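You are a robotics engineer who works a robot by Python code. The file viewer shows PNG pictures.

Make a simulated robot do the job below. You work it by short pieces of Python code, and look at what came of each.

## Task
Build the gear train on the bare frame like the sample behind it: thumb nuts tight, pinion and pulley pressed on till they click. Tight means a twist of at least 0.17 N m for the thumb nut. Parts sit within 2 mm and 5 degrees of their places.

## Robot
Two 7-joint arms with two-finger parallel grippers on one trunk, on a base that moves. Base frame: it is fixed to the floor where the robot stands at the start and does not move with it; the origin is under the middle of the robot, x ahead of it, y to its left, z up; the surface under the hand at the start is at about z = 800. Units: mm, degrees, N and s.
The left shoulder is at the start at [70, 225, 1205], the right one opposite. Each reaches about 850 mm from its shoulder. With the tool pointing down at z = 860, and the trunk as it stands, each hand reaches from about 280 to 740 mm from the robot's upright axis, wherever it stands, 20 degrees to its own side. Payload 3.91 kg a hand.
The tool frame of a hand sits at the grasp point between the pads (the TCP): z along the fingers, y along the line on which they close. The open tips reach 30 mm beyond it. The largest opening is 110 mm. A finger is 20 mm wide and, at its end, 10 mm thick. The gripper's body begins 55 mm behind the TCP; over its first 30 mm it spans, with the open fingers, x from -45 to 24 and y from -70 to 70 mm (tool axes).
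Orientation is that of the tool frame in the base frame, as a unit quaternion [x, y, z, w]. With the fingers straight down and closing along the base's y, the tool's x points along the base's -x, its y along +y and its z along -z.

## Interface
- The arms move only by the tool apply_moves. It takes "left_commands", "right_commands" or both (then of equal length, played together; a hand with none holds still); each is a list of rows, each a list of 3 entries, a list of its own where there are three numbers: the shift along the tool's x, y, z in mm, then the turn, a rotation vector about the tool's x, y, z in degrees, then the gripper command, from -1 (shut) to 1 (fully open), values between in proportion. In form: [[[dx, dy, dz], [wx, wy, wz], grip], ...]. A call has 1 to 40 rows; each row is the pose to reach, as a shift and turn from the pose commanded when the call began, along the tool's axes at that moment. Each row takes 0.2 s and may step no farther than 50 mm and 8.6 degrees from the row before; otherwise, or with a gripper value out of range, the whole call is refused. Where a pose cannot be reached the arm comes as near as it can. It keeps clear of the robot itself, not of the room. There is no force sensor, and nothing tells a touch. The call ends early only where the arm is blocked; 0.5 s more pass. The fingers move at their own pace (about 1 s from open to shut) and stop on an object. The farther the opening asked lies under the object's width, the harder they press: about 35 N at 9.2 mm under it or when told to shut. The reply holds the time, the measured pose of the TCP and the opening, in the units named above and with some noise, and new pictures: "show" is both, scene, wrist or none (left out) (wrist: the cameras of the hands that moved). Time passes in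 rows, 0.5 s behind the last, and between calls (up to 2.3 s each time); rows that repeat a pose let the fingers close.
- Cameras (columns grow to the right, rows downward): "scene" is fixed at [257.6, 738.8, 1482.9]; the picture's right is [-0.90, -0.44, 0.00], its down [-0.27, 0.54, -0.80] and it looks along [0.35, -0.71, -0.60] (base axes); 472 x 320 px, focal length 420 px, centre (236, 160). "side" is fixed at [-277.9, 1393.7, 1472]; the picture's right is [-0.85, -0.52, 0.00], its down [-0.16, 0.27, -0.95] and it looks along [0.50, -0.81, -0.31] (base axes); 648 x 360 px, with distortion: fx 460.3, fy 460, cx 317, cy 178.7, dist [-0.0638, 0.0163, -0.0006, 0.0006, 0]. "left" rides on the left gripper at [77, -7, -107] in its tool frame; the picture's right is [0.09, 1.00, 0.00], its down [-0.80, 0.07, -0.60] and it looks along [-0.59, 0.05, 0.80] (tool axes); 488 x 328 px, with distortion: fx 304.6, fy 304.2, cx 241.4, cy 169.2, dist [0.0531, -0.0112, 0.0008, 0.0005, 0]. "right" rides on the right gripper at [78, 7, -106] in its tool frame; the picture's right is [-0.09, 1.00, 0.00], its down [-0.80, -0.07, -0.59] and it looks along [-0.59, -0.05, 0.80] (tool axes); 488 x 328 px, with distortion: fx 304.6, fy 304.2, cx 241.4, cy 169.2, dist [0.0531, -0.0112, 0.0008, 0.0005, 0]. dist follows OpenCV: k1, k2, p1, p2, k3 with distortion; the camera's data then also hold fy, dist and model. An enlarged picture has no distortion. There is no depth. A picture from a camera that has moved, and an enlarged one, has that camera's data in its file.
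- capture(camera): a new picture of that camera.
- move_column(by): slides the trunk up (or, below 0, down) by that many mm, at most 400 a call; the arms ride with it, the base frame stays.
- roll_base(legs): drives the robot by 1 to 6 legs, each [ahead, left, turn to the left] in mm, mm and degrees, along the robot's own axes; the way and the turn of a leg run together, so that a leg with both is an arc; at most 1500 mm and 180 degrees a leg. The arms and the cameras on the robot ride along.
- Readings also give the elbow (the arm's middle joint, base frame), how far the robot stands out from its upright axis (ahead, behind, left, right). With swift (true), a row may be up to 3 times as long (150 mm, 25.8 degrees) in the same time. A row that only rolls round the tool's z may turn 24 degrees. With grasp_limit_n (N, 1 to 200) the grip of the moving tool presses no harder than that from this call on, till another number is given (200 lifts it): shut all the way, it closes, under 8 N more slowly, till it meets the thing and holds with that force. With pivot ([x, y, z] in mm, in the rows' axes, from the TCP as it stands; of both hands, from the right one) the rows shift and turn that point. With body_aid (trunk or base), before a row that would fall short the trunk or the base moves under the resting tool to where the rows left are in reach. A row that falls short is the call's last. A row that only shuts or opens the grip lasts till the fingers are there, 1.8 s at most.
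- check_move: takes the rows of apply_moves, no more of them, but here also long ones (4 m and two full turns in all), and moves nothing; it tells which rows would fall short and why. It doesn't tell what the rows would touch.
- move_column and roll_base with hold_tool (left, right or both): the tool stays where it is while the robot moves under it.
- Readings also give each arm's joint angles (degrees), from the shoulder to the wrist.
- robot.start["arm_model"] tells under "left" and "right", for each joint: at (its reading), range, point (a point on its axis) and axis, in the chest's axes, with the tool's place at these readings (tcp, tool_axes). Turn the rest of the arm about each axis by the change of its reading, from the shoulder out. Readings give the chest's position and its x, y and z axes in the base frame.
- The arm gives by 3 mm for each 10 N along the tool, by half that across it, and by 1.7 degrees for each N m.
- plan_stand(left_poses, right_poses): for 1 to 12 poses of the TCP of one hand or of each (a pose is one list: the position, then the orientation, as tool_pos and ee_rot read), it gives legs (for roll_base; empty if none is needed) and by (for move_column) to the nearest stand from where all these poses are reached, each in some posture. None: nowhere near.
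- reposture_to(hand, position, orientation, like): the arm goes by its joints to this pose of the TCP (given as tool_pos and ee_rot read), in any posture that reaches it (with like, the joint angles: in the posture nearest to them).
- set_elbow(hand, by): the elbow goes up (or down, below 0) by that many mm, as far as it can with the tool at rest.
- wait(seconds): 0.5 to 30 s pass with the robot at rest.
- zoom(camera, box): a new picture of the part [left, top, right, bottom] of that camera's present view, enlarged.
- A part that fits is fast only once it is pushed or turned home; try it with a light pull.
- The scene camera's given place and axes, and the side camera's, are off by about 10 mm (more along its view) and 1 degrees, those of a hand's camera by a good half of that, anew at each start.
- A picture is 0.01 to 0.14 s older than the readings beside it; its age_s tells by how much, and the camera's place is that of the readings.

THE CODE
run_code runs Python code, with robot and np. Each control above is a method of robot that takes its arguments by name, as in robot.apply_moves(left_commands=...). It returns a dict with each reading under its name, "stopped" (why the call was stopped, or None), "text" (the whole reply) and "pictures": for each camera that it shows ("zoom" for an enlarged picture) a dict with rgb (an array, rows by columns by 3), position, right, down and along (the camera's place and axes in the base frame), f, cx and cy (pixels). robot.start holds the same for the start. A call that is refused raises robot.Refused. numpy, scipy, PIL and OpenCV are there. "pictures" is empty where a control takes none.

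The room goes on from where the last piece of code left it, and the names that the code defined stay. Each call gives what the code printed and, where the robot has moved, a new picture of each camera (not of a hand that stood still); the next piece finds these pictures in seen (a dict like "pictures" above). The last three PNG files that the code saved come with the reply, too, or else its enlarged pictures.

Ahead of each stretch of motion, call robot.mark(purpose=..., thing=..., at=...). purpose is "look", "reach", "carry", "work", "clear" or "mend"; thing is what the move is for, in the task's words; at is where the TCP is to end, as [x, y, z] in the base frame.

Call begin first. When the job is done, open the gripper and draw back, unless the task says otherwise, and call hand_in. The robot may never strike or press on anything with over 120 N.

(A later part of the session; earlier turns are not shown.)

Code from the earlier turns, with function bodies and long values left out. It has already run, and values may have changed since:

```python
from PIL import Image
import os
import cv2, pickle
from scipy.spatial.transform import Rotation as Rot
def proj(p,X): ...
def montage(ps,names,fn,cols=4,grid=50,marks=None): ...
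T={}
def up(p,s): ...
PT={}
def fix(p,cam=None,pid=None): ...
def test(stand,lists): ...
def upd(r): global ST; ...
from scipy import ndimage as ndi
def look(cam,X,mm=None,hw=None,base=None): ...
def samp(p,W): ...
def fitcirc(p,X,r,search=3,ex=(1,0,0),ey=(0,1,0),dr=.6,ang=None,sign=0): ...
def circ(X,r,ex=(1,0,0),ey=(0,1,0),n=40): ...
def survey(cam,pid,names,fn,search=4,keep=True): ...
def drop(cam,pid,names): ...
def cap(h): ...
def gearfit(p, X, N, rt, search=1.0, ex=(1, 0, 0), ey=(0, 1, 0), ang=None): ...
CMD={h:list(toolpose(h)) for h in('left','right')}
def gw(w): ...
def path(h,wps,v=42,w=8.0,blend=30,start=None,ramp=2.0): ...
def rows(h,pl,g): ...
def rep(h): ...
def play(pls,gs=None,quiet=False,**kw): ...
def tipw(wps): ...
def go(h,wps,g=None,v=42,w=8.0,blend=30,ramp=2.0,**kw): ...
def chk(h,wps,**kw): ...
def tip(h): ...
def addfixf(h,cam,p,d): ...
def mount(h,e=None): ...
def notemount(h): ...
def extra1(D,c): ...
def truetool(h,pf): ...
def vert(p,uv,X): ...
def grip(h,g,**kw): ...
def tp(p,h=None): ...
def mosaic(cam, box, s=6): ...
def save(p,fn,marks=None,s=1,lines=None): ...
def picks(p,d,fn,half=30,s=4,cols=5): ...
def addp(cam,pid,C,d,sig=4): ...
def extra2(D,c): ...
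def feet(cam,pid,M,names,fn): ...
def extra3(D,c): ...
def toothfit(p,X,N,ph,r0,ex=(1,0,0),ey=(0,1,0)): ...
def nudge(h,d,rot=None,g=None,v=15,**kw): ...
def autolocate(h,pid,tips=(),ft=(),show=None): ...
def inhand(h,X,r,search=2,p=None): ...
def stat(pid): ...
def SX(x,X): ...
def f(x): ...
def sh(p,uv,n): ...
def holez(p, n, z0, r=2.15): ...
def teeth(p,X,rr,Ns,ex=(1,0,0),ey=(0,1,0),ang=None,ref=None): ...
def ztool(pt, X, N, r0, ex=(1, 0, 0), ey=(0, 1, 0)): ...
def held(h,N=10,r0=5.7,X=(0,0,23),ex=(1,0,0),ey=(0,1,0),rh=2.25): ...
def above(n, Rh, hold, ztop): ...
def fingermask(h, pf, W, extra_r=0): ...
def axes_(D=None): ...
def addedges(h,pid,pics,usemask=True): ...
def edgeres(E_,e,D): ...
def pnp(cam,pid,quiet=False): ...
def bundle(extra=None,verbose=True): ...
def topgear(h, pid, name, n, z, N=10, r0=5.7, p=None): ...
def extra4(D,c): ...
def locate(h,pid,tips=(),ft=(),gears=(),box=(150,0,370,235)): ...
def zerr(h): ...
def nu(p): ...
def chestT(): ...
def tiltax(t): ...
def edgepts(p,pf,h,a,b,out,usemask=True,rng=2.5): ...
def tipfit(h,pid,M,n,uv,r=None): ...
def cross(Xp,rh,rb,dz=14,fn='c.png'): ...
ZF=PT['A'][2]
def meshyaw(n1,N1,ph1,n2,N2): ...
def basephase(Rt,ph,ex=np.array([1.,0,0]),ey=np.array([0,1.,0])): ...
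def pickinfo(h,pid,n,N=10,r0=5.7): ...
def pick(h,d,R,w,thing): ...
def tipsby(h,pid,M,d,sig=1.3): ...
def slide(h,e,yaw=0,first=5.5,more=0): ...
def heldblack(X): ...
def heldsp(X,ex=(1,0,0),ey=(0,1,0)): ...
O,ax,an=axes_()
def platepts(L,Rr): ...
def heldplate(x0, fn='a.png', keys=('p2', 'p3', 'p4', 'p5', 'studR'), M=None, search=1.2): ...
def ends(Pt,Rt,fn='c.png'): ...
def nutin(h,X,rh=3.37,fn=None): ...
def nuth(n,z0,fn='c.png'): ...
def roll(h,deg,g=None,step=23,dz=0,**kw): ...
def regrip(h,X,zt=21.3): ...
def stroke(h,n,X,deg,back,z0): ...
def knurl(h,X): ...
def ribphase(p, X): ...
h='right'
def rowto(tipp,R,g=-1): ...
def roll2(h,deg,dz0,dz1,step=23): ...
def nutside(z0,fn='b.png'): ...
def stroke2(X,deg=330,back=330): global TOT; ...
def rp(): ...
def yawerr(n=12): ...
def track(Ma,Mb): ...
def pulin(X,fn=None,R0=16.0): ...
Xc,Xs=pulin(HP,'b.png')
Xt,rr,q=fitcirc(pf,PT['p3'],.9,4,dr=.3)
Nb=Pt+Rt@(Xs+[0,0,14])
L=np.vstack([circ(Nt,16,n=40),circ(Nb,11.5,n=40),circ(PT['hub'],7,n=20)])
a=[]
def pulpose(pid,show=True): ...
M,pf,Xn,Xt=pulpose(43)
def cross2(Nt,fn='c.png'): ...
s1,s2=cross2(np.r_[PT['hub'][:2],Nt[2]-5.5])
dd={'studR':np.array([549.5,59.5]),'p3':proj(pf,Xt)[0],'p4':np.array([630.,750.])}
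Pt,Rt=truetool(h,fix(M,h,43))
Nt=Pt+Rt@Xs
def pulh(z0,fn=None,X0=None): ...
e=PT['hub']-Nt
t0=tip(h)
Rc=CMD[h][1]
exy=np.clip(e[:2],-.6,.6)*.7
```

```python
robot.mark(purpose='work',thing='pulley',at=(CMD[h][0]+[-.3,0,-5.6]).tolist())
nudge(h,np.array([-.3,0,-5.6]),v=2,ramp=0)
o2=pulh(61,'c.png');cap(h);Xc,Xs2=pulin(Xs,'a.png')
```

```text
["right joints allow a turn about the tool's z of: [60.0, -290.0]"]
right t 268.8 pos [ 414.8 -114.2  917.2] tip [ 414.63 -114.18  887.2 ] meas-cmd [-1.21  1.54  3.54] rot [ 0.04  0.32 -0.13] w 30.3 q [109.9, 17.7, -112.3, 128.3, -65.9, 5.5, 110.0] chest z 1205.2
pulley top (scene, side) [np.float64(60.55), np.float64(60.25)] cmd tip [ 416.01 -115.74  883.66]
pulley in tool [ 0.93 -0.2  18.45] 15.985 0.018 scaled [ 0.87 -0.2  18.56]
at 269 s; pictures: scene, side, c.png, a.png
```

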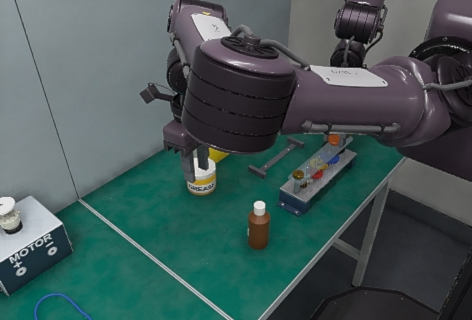

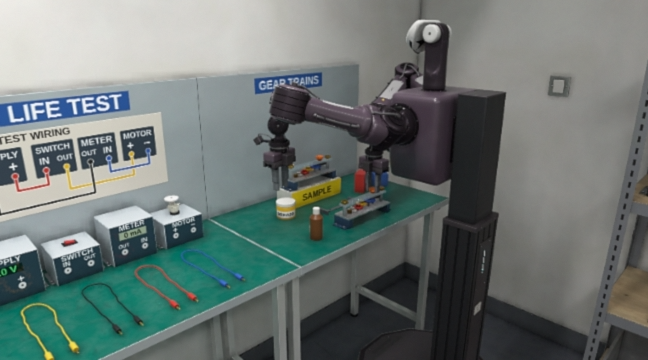

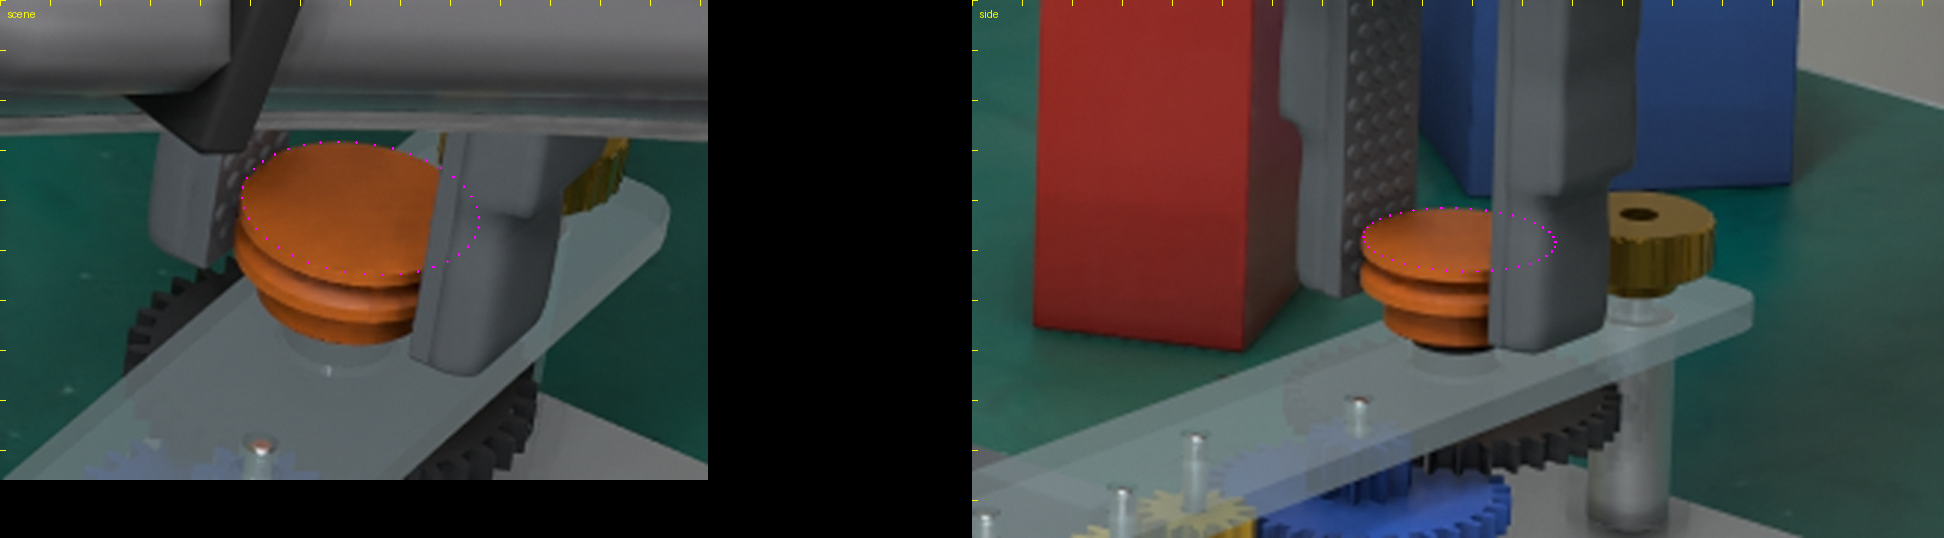

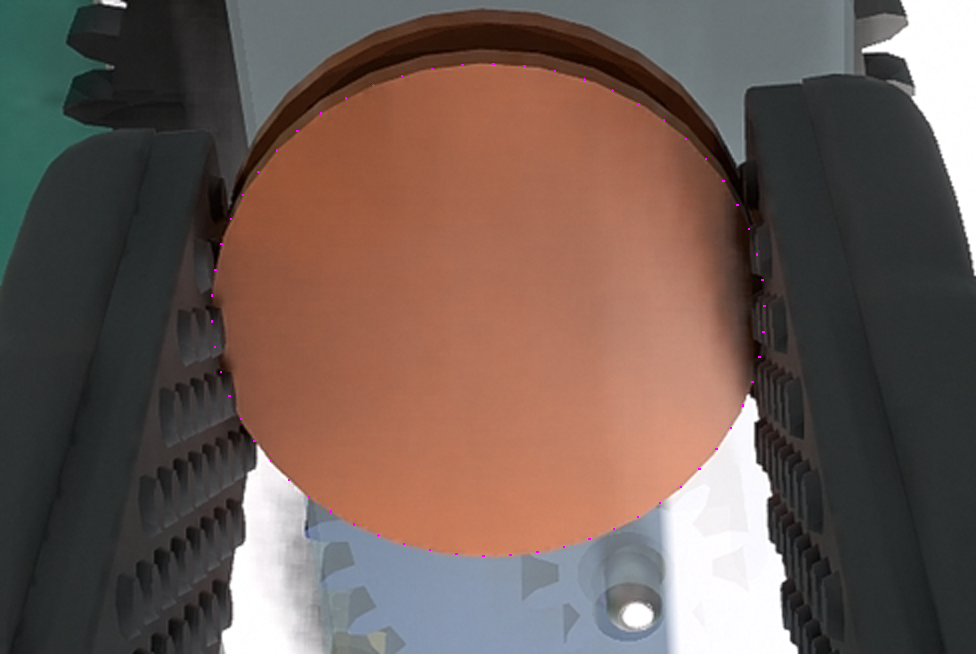

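```python
G0=[look(c,PT['hub']-[0,0,8],hw=w_) for c,w_ in(('scene',22),('side',16))]
robot.mark(purpose='work',thing='pulley',at=(CMD[h][0]+[0,0,6.5]).tolist())
nudge(h,np.array([0,0,890.15-tip(h)[2]]),v=2.2,ramp=0)
G1=[look(c,PT['hub']-[0,0,8],hw=w_) for c,w_ in(('scene',22),('side',16))]
o3=pulh(61)
montage([up(G0[0],1.4),up(G1[0],1.4),up(G0[1],1.1),up(G1[1],1.1)],['pressed','pulled']*2,'c.png',2)
def shift(a,b,X,half=22):
    pf=fix(a);u,v=proj(pf,X)[0].round().astype(int);A=cv2.cvtColor(a['rgb'],cv2.COLOR_RGB2GRAY).astype(np.float32);B=cv2.cvtColor(b['rgb'],cv2.COLOR_RGB2GRAY).astype(np.float32)
    t=A[v-half:v+half,u-half:u+half];s=B[v-half-12:v+half+12,u-half-12:u+half+12];r=cv2.matchTemplate(cv2.resize(s,None,fx=4,fy=4,interpolation=cv2.INTER_CUBIC),cv2.resize(t,None,fx=4,fy=4,interpolation=cv2.INTER_CUBIC),cv2.TM_CCOEFF_NORMED)
    j,i=np.unravel_index(r.argmax(),r.shape);k=np.linalg.norm(proj(pf,X+[0,0,1])[0]-proj(pf,X)[0]);return round((i/4-12)/k,2),round(-(j/4-12)/k,2),round(float(r.max()),2)
print('black gear shift (side, up) mm',shift(G0[0],G1[0],np.r_[PT['hub'][:2]+31*an+3*ax,ZF+34]),shift(G0[1],G1[1],np.r_[PT['hub'][:2]-31*an+5*ax,ZF+33],16) if len(an)==2 else '') if len(an)==2 else print(shift(G0[0],G1[0],np.r_[PT['hub'][:2],ZF+34]+31*an+3*ax),shift(G0[1],G1[1],np.r_[PT['hub'][:2],ZF+33]-31*an+5*ax,16))
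```

```text
["right joints allow a turn about the tool's z of: [60.0, -300.0]"]
right t 269.7 pos [ 415.4 -115.8  919.5] tip [ 415.19 -115.73  889.5 ] meas-cmd [-0.61 -0.06 -0.65] rot [ 0.13  0.39 -0.06] w 30.3 q [110.2, 18.3, -112.0, 128.8, -66.0, 5.7, 110.1] chest z 1205.4
pulley top (scene, side) [np.float64(62.05), np.float64(62.2)] cmd tip [ 416.01 -115.74  890.15]
(np.float64(0.43), np.float64(1.99), 0.99) (np.float64(0.13), np.float64(1.93), 0.99)
at 270 s; pictures: scene, side, c.png
```

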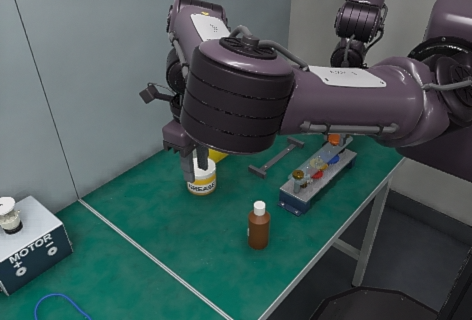

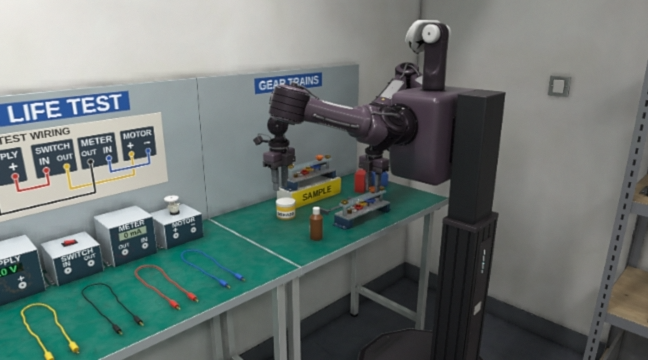

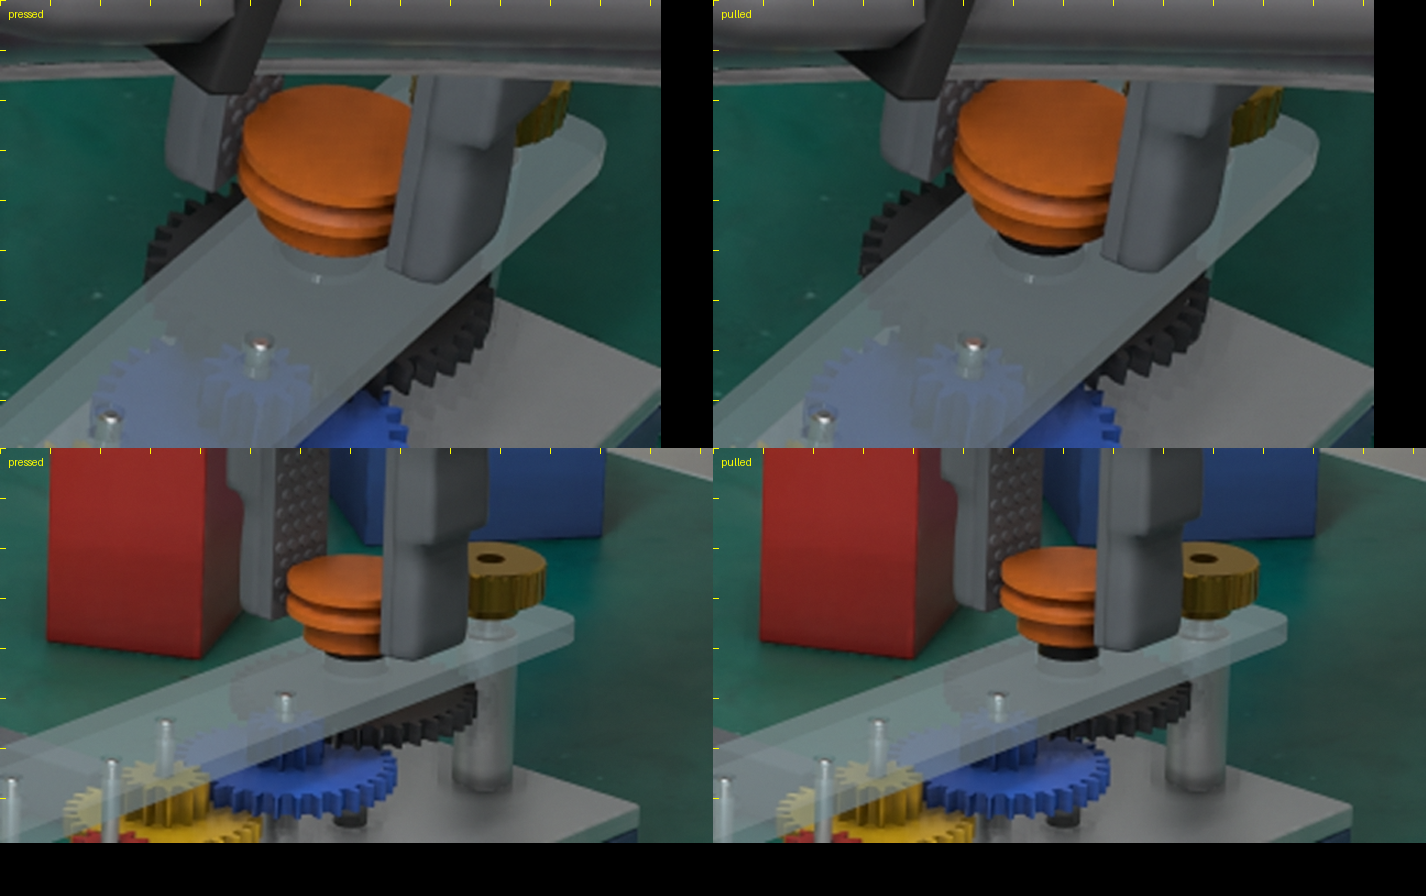

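```python
robot.mark(purpose='work',thing='pulley',at=(CMD[h][0]+[0,0,-2.6]).tolist())
nudge(h,np.array([-.3,0,-2.6]),v=1.5,ramp=0,quiet=True)
t0=tip(h);Rc=CMD[h][1];tg=np.array([462.,-130.,1000.])
wp=[(t0+[0,0,35],Rc),(tg,Rc)];chk(h,wp)
robot.mark(purpose='clear',thing='pulley',at=(tg+[0,0,30]).tolist())
grip(h,gw(50),quiet=True)
go(h,wp,g=1,blend=20)
cap(h);M=mosaic(h,[150,0,400,200],5);save(M,'a.png')
pulh(60.4);nutside(55.3,'s9.png');os.remove('s9.png')
S=mosaic('side',[325,185,400,235],12) if False else look('side',np.array([425,-57,860.]),hw=36);save(S,'b.png',s=2)
S2=look('scene',np.array([425,-57,860.]),hw=55);save(S2,'c.png',s=2.4)
```

```text
["right joints allow a turn about the tool's z of: [60.0, -300.0]"]
5 every row is in reach
["right joints allow a turn about the tool's z of: [60.0, -300.0]"]
["right joints allow a turn about the tool's z of: [70.0, -290.0]"]
right t 273.0 pos [ 460.1 -131.  1029.6] tip [ 460.04 -131.12  999.6 ] meas-cmd [-1.9 -1.  -0.4] rot [-0.23  0.11 -0.13] w 110.1 q [126.0, 23.2, -106.5, 123.8, -70.2, 26.3, 102.4] chest z 1203.0
pulley top (scene, side) [np.float64(60.55), np.float64(60.35)] cmd tip [ 462. -130. 1000.]
side height 55.24087156215421 [0.05 0.02]
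at 273 s; pictures: scene, right, side, a.png, b.png, c.png
```

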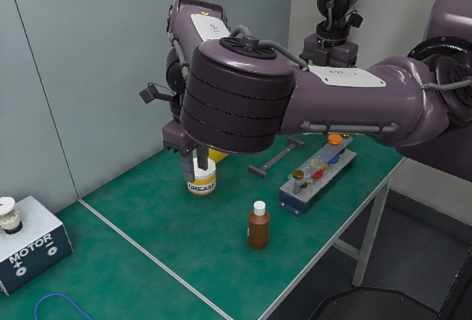

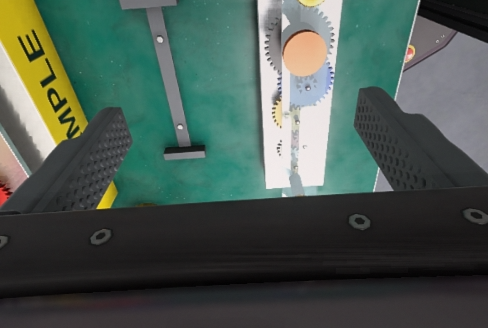

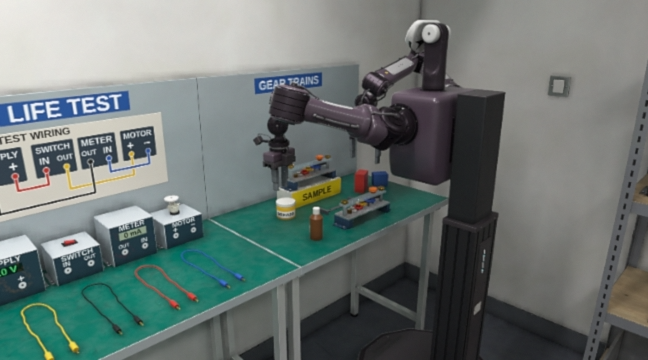

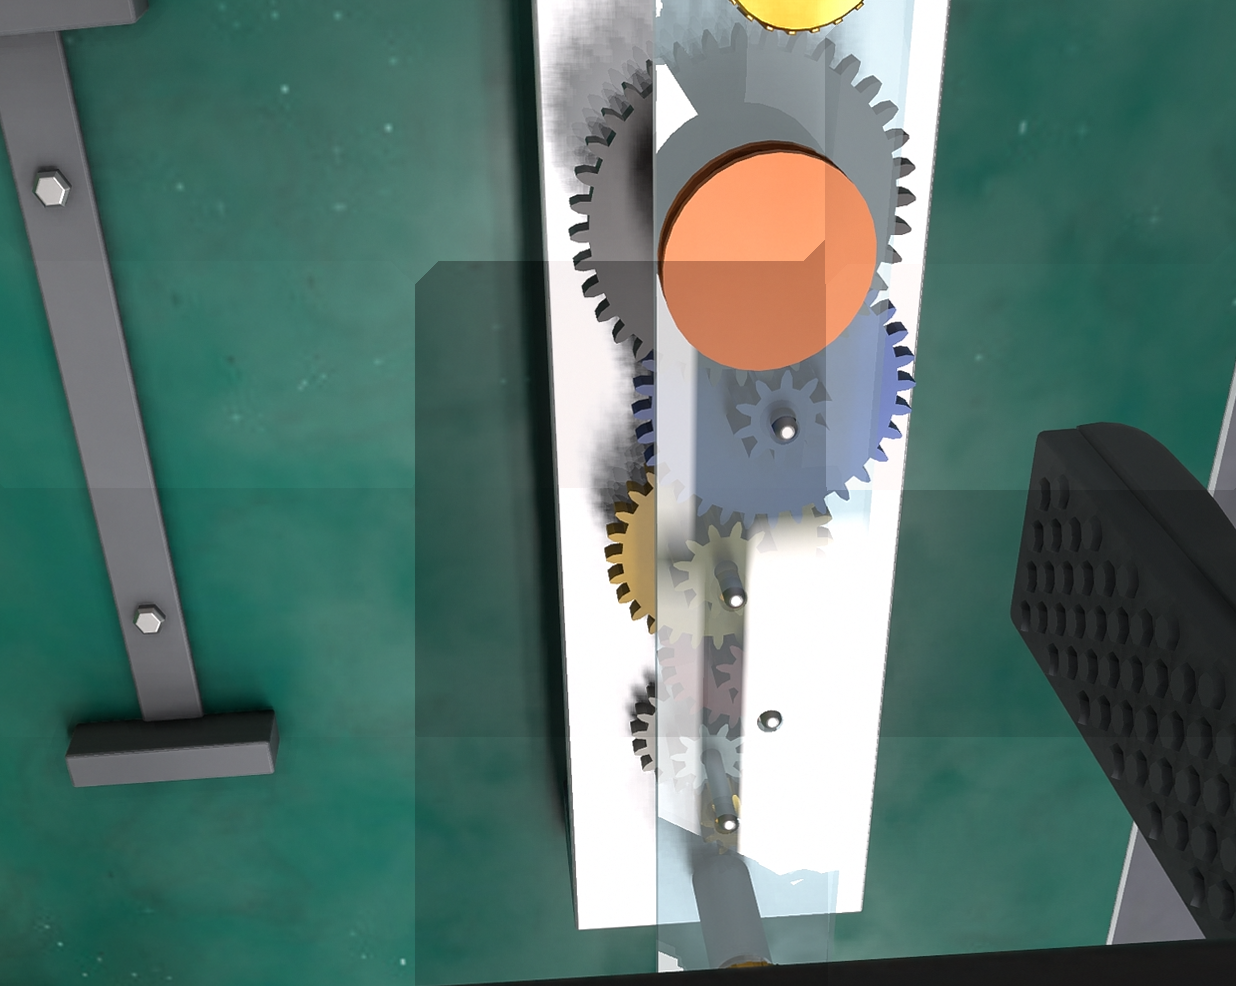

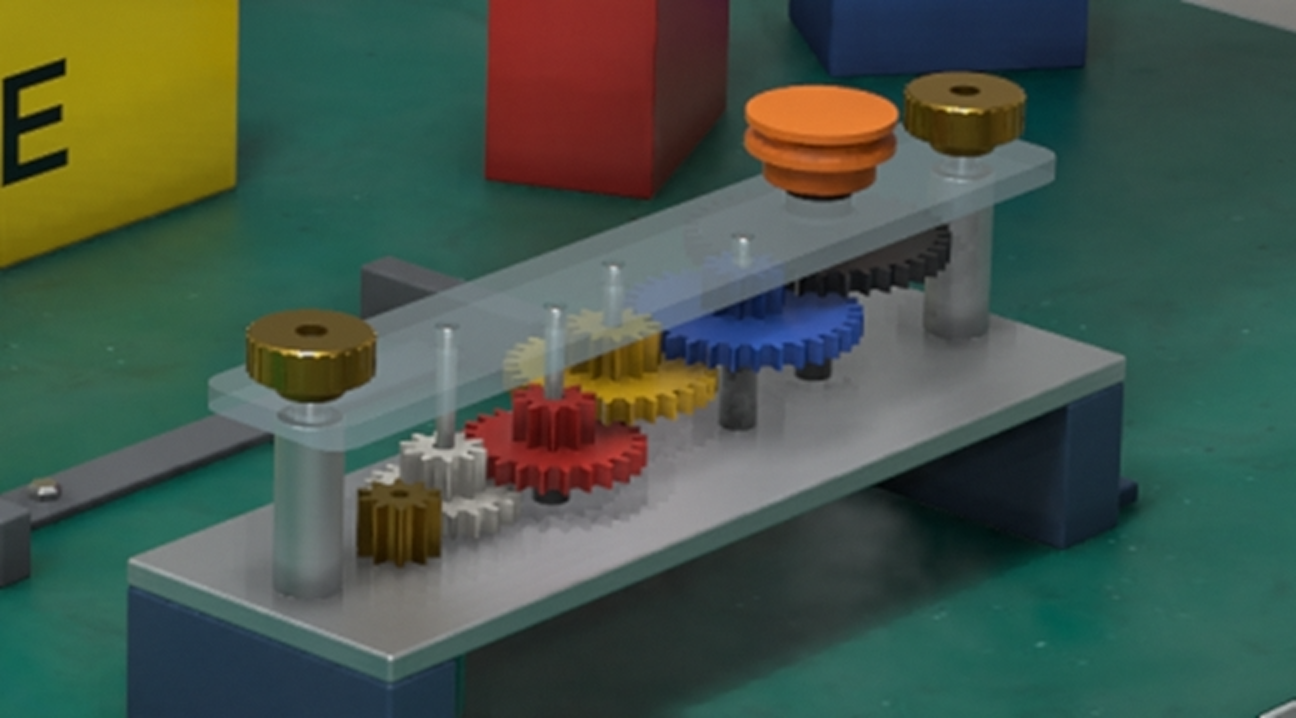

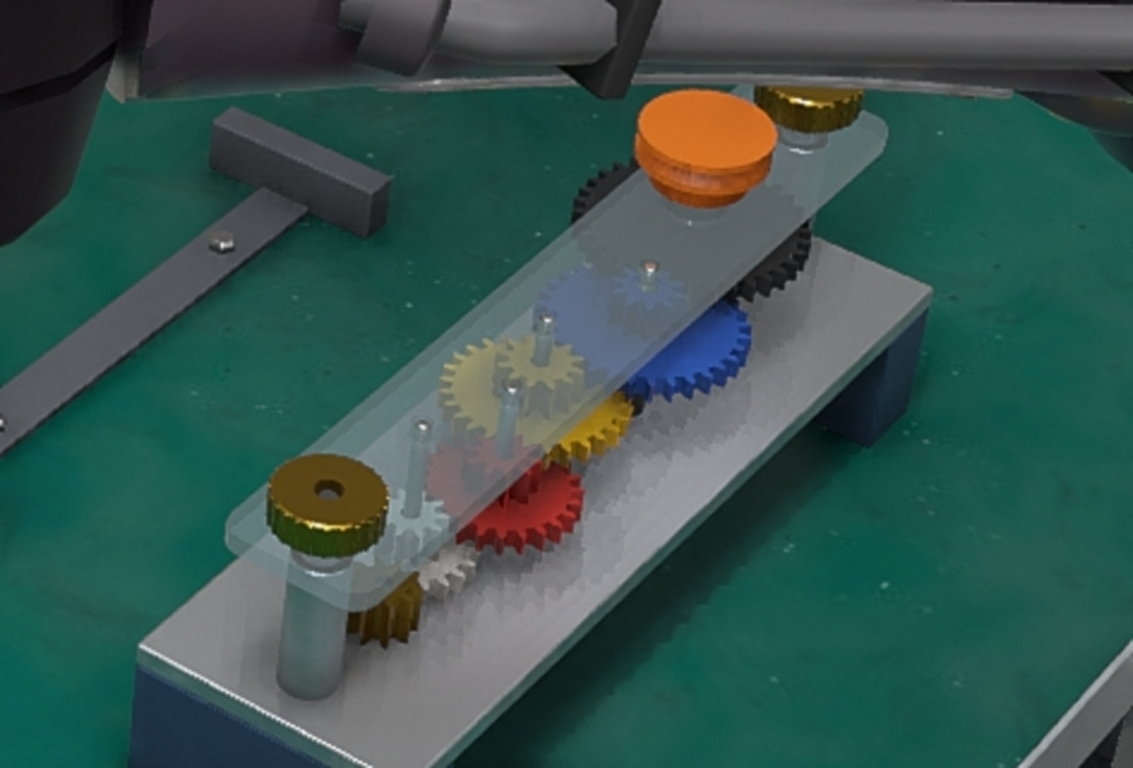

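```python
A_=look('side',np.array([425,-57,866.]),hw=36);B_=look('side',np.array([712,-130,942.]),hw=33)
pf=fix(A_);L=np.vstack([circ(np.r_[PT[n][:2],ZF+z],r,n=24) for n,z,r in(('p0',14,7.5),('p1',16,8.5),('p2',22.5,8.5),('p3',29,10),('p4',35.7,8.5),('p5',60.4,16),('studL',55.4,12.4),('studR',55.4,12.4))])
save(pf,'s1.png',s=1.7,lines=L);a=[dict(rgb=np.array(Image.open('s1.png'))),up(B_,1.7)];os.remove('s1.png');montage(a,['built','sample'],'a.png',1,0)
s0=robot.start['pictures']['side']['rgb'];s1=cap('side')['rgb']
c=lambda x:np.array(Image.fromarray(x[140:300,150:450]).resize((1200,640),Image.LANCZOS))
montage([dict(rgb=c(s0)),dict(rgb=c(s1))],['start','now'],'b.png',1,0)
o=nuth('studL',55.3)
```

```text
nut top: scene [-0.18 -0.05 54.99] side [ 0.03  0.02 55.26] | cmd tip [600. 220. 965.]
at 273 s; pictures: a.png, b.png, c.png
```

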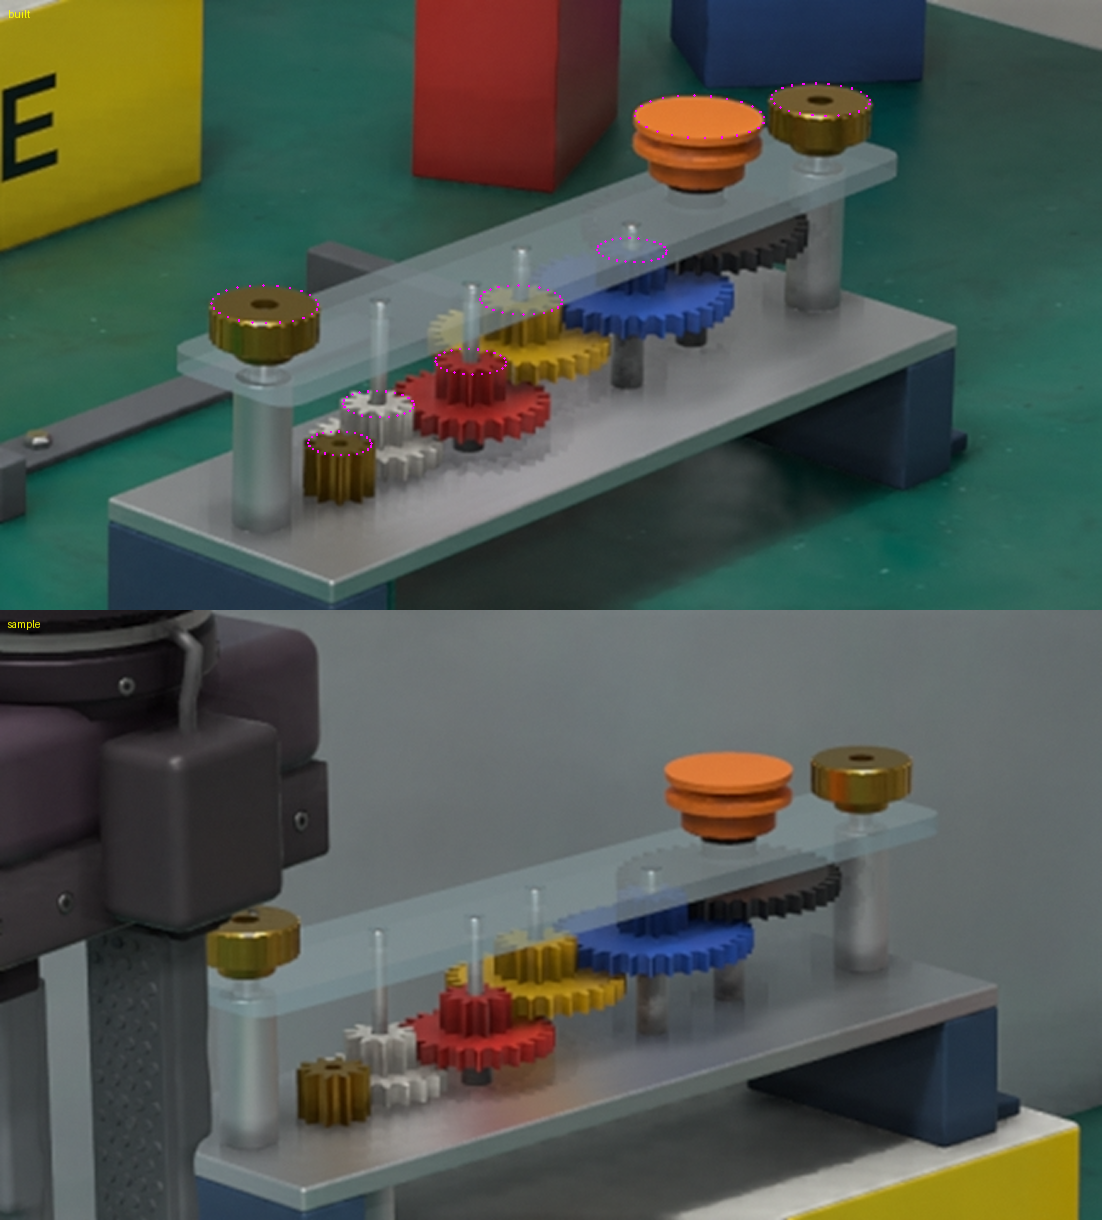

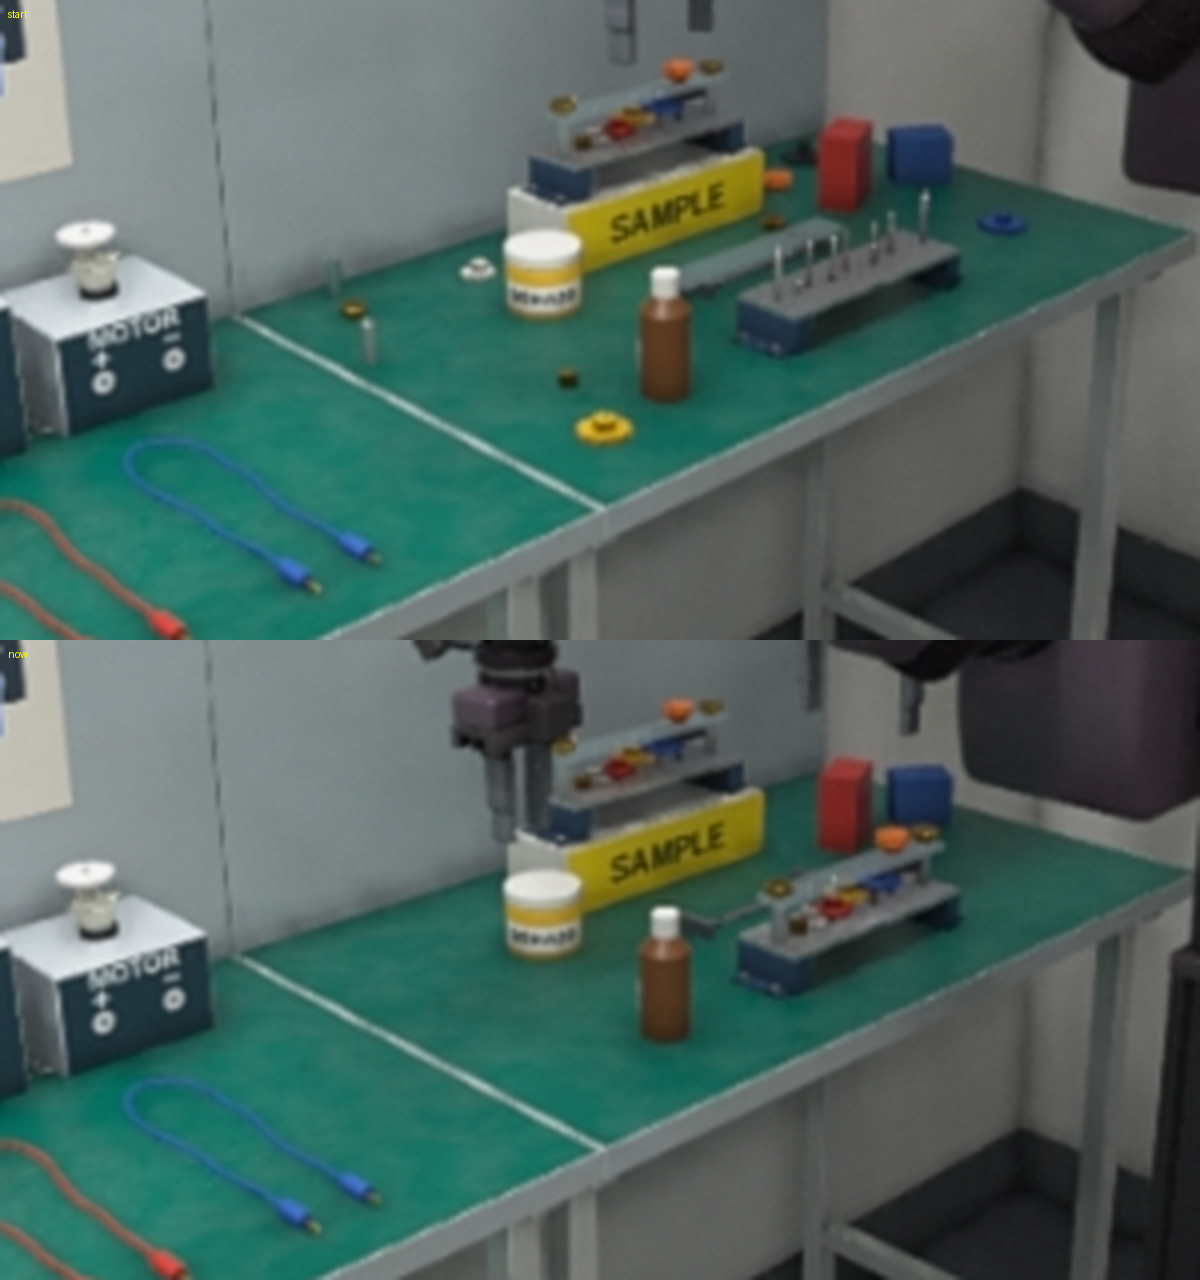

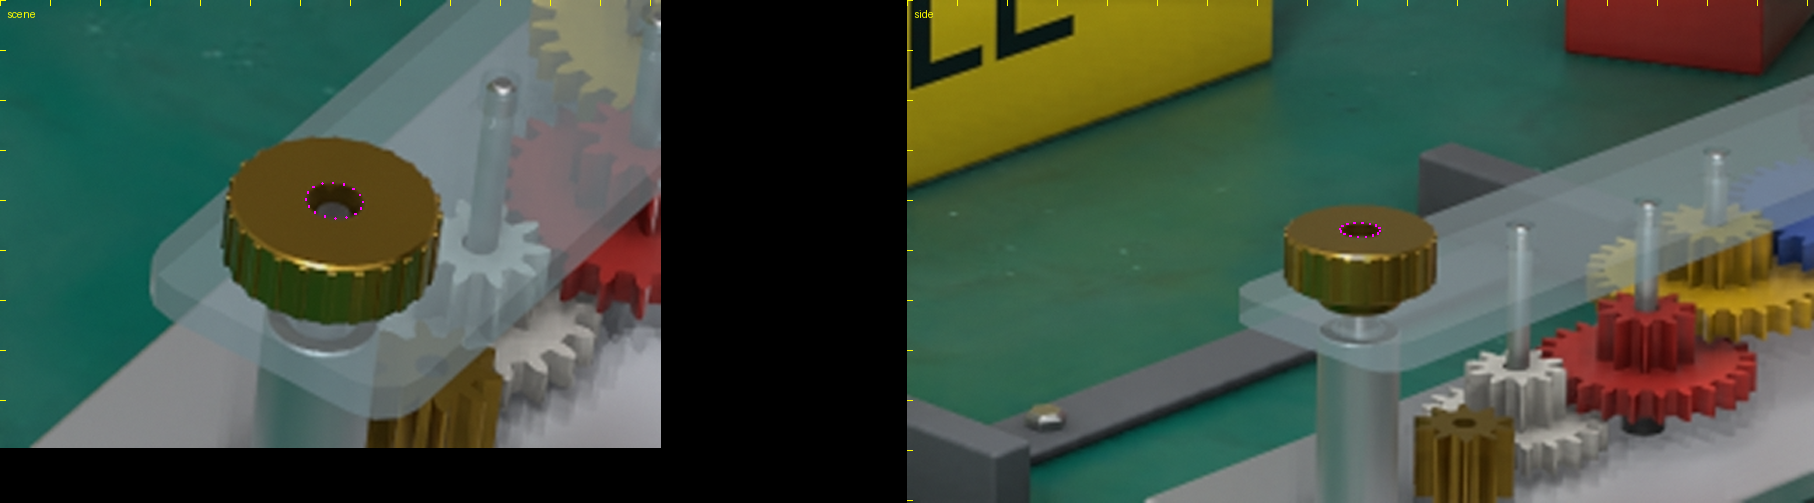

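Request:
hand_in()

```text
Handed in.
```

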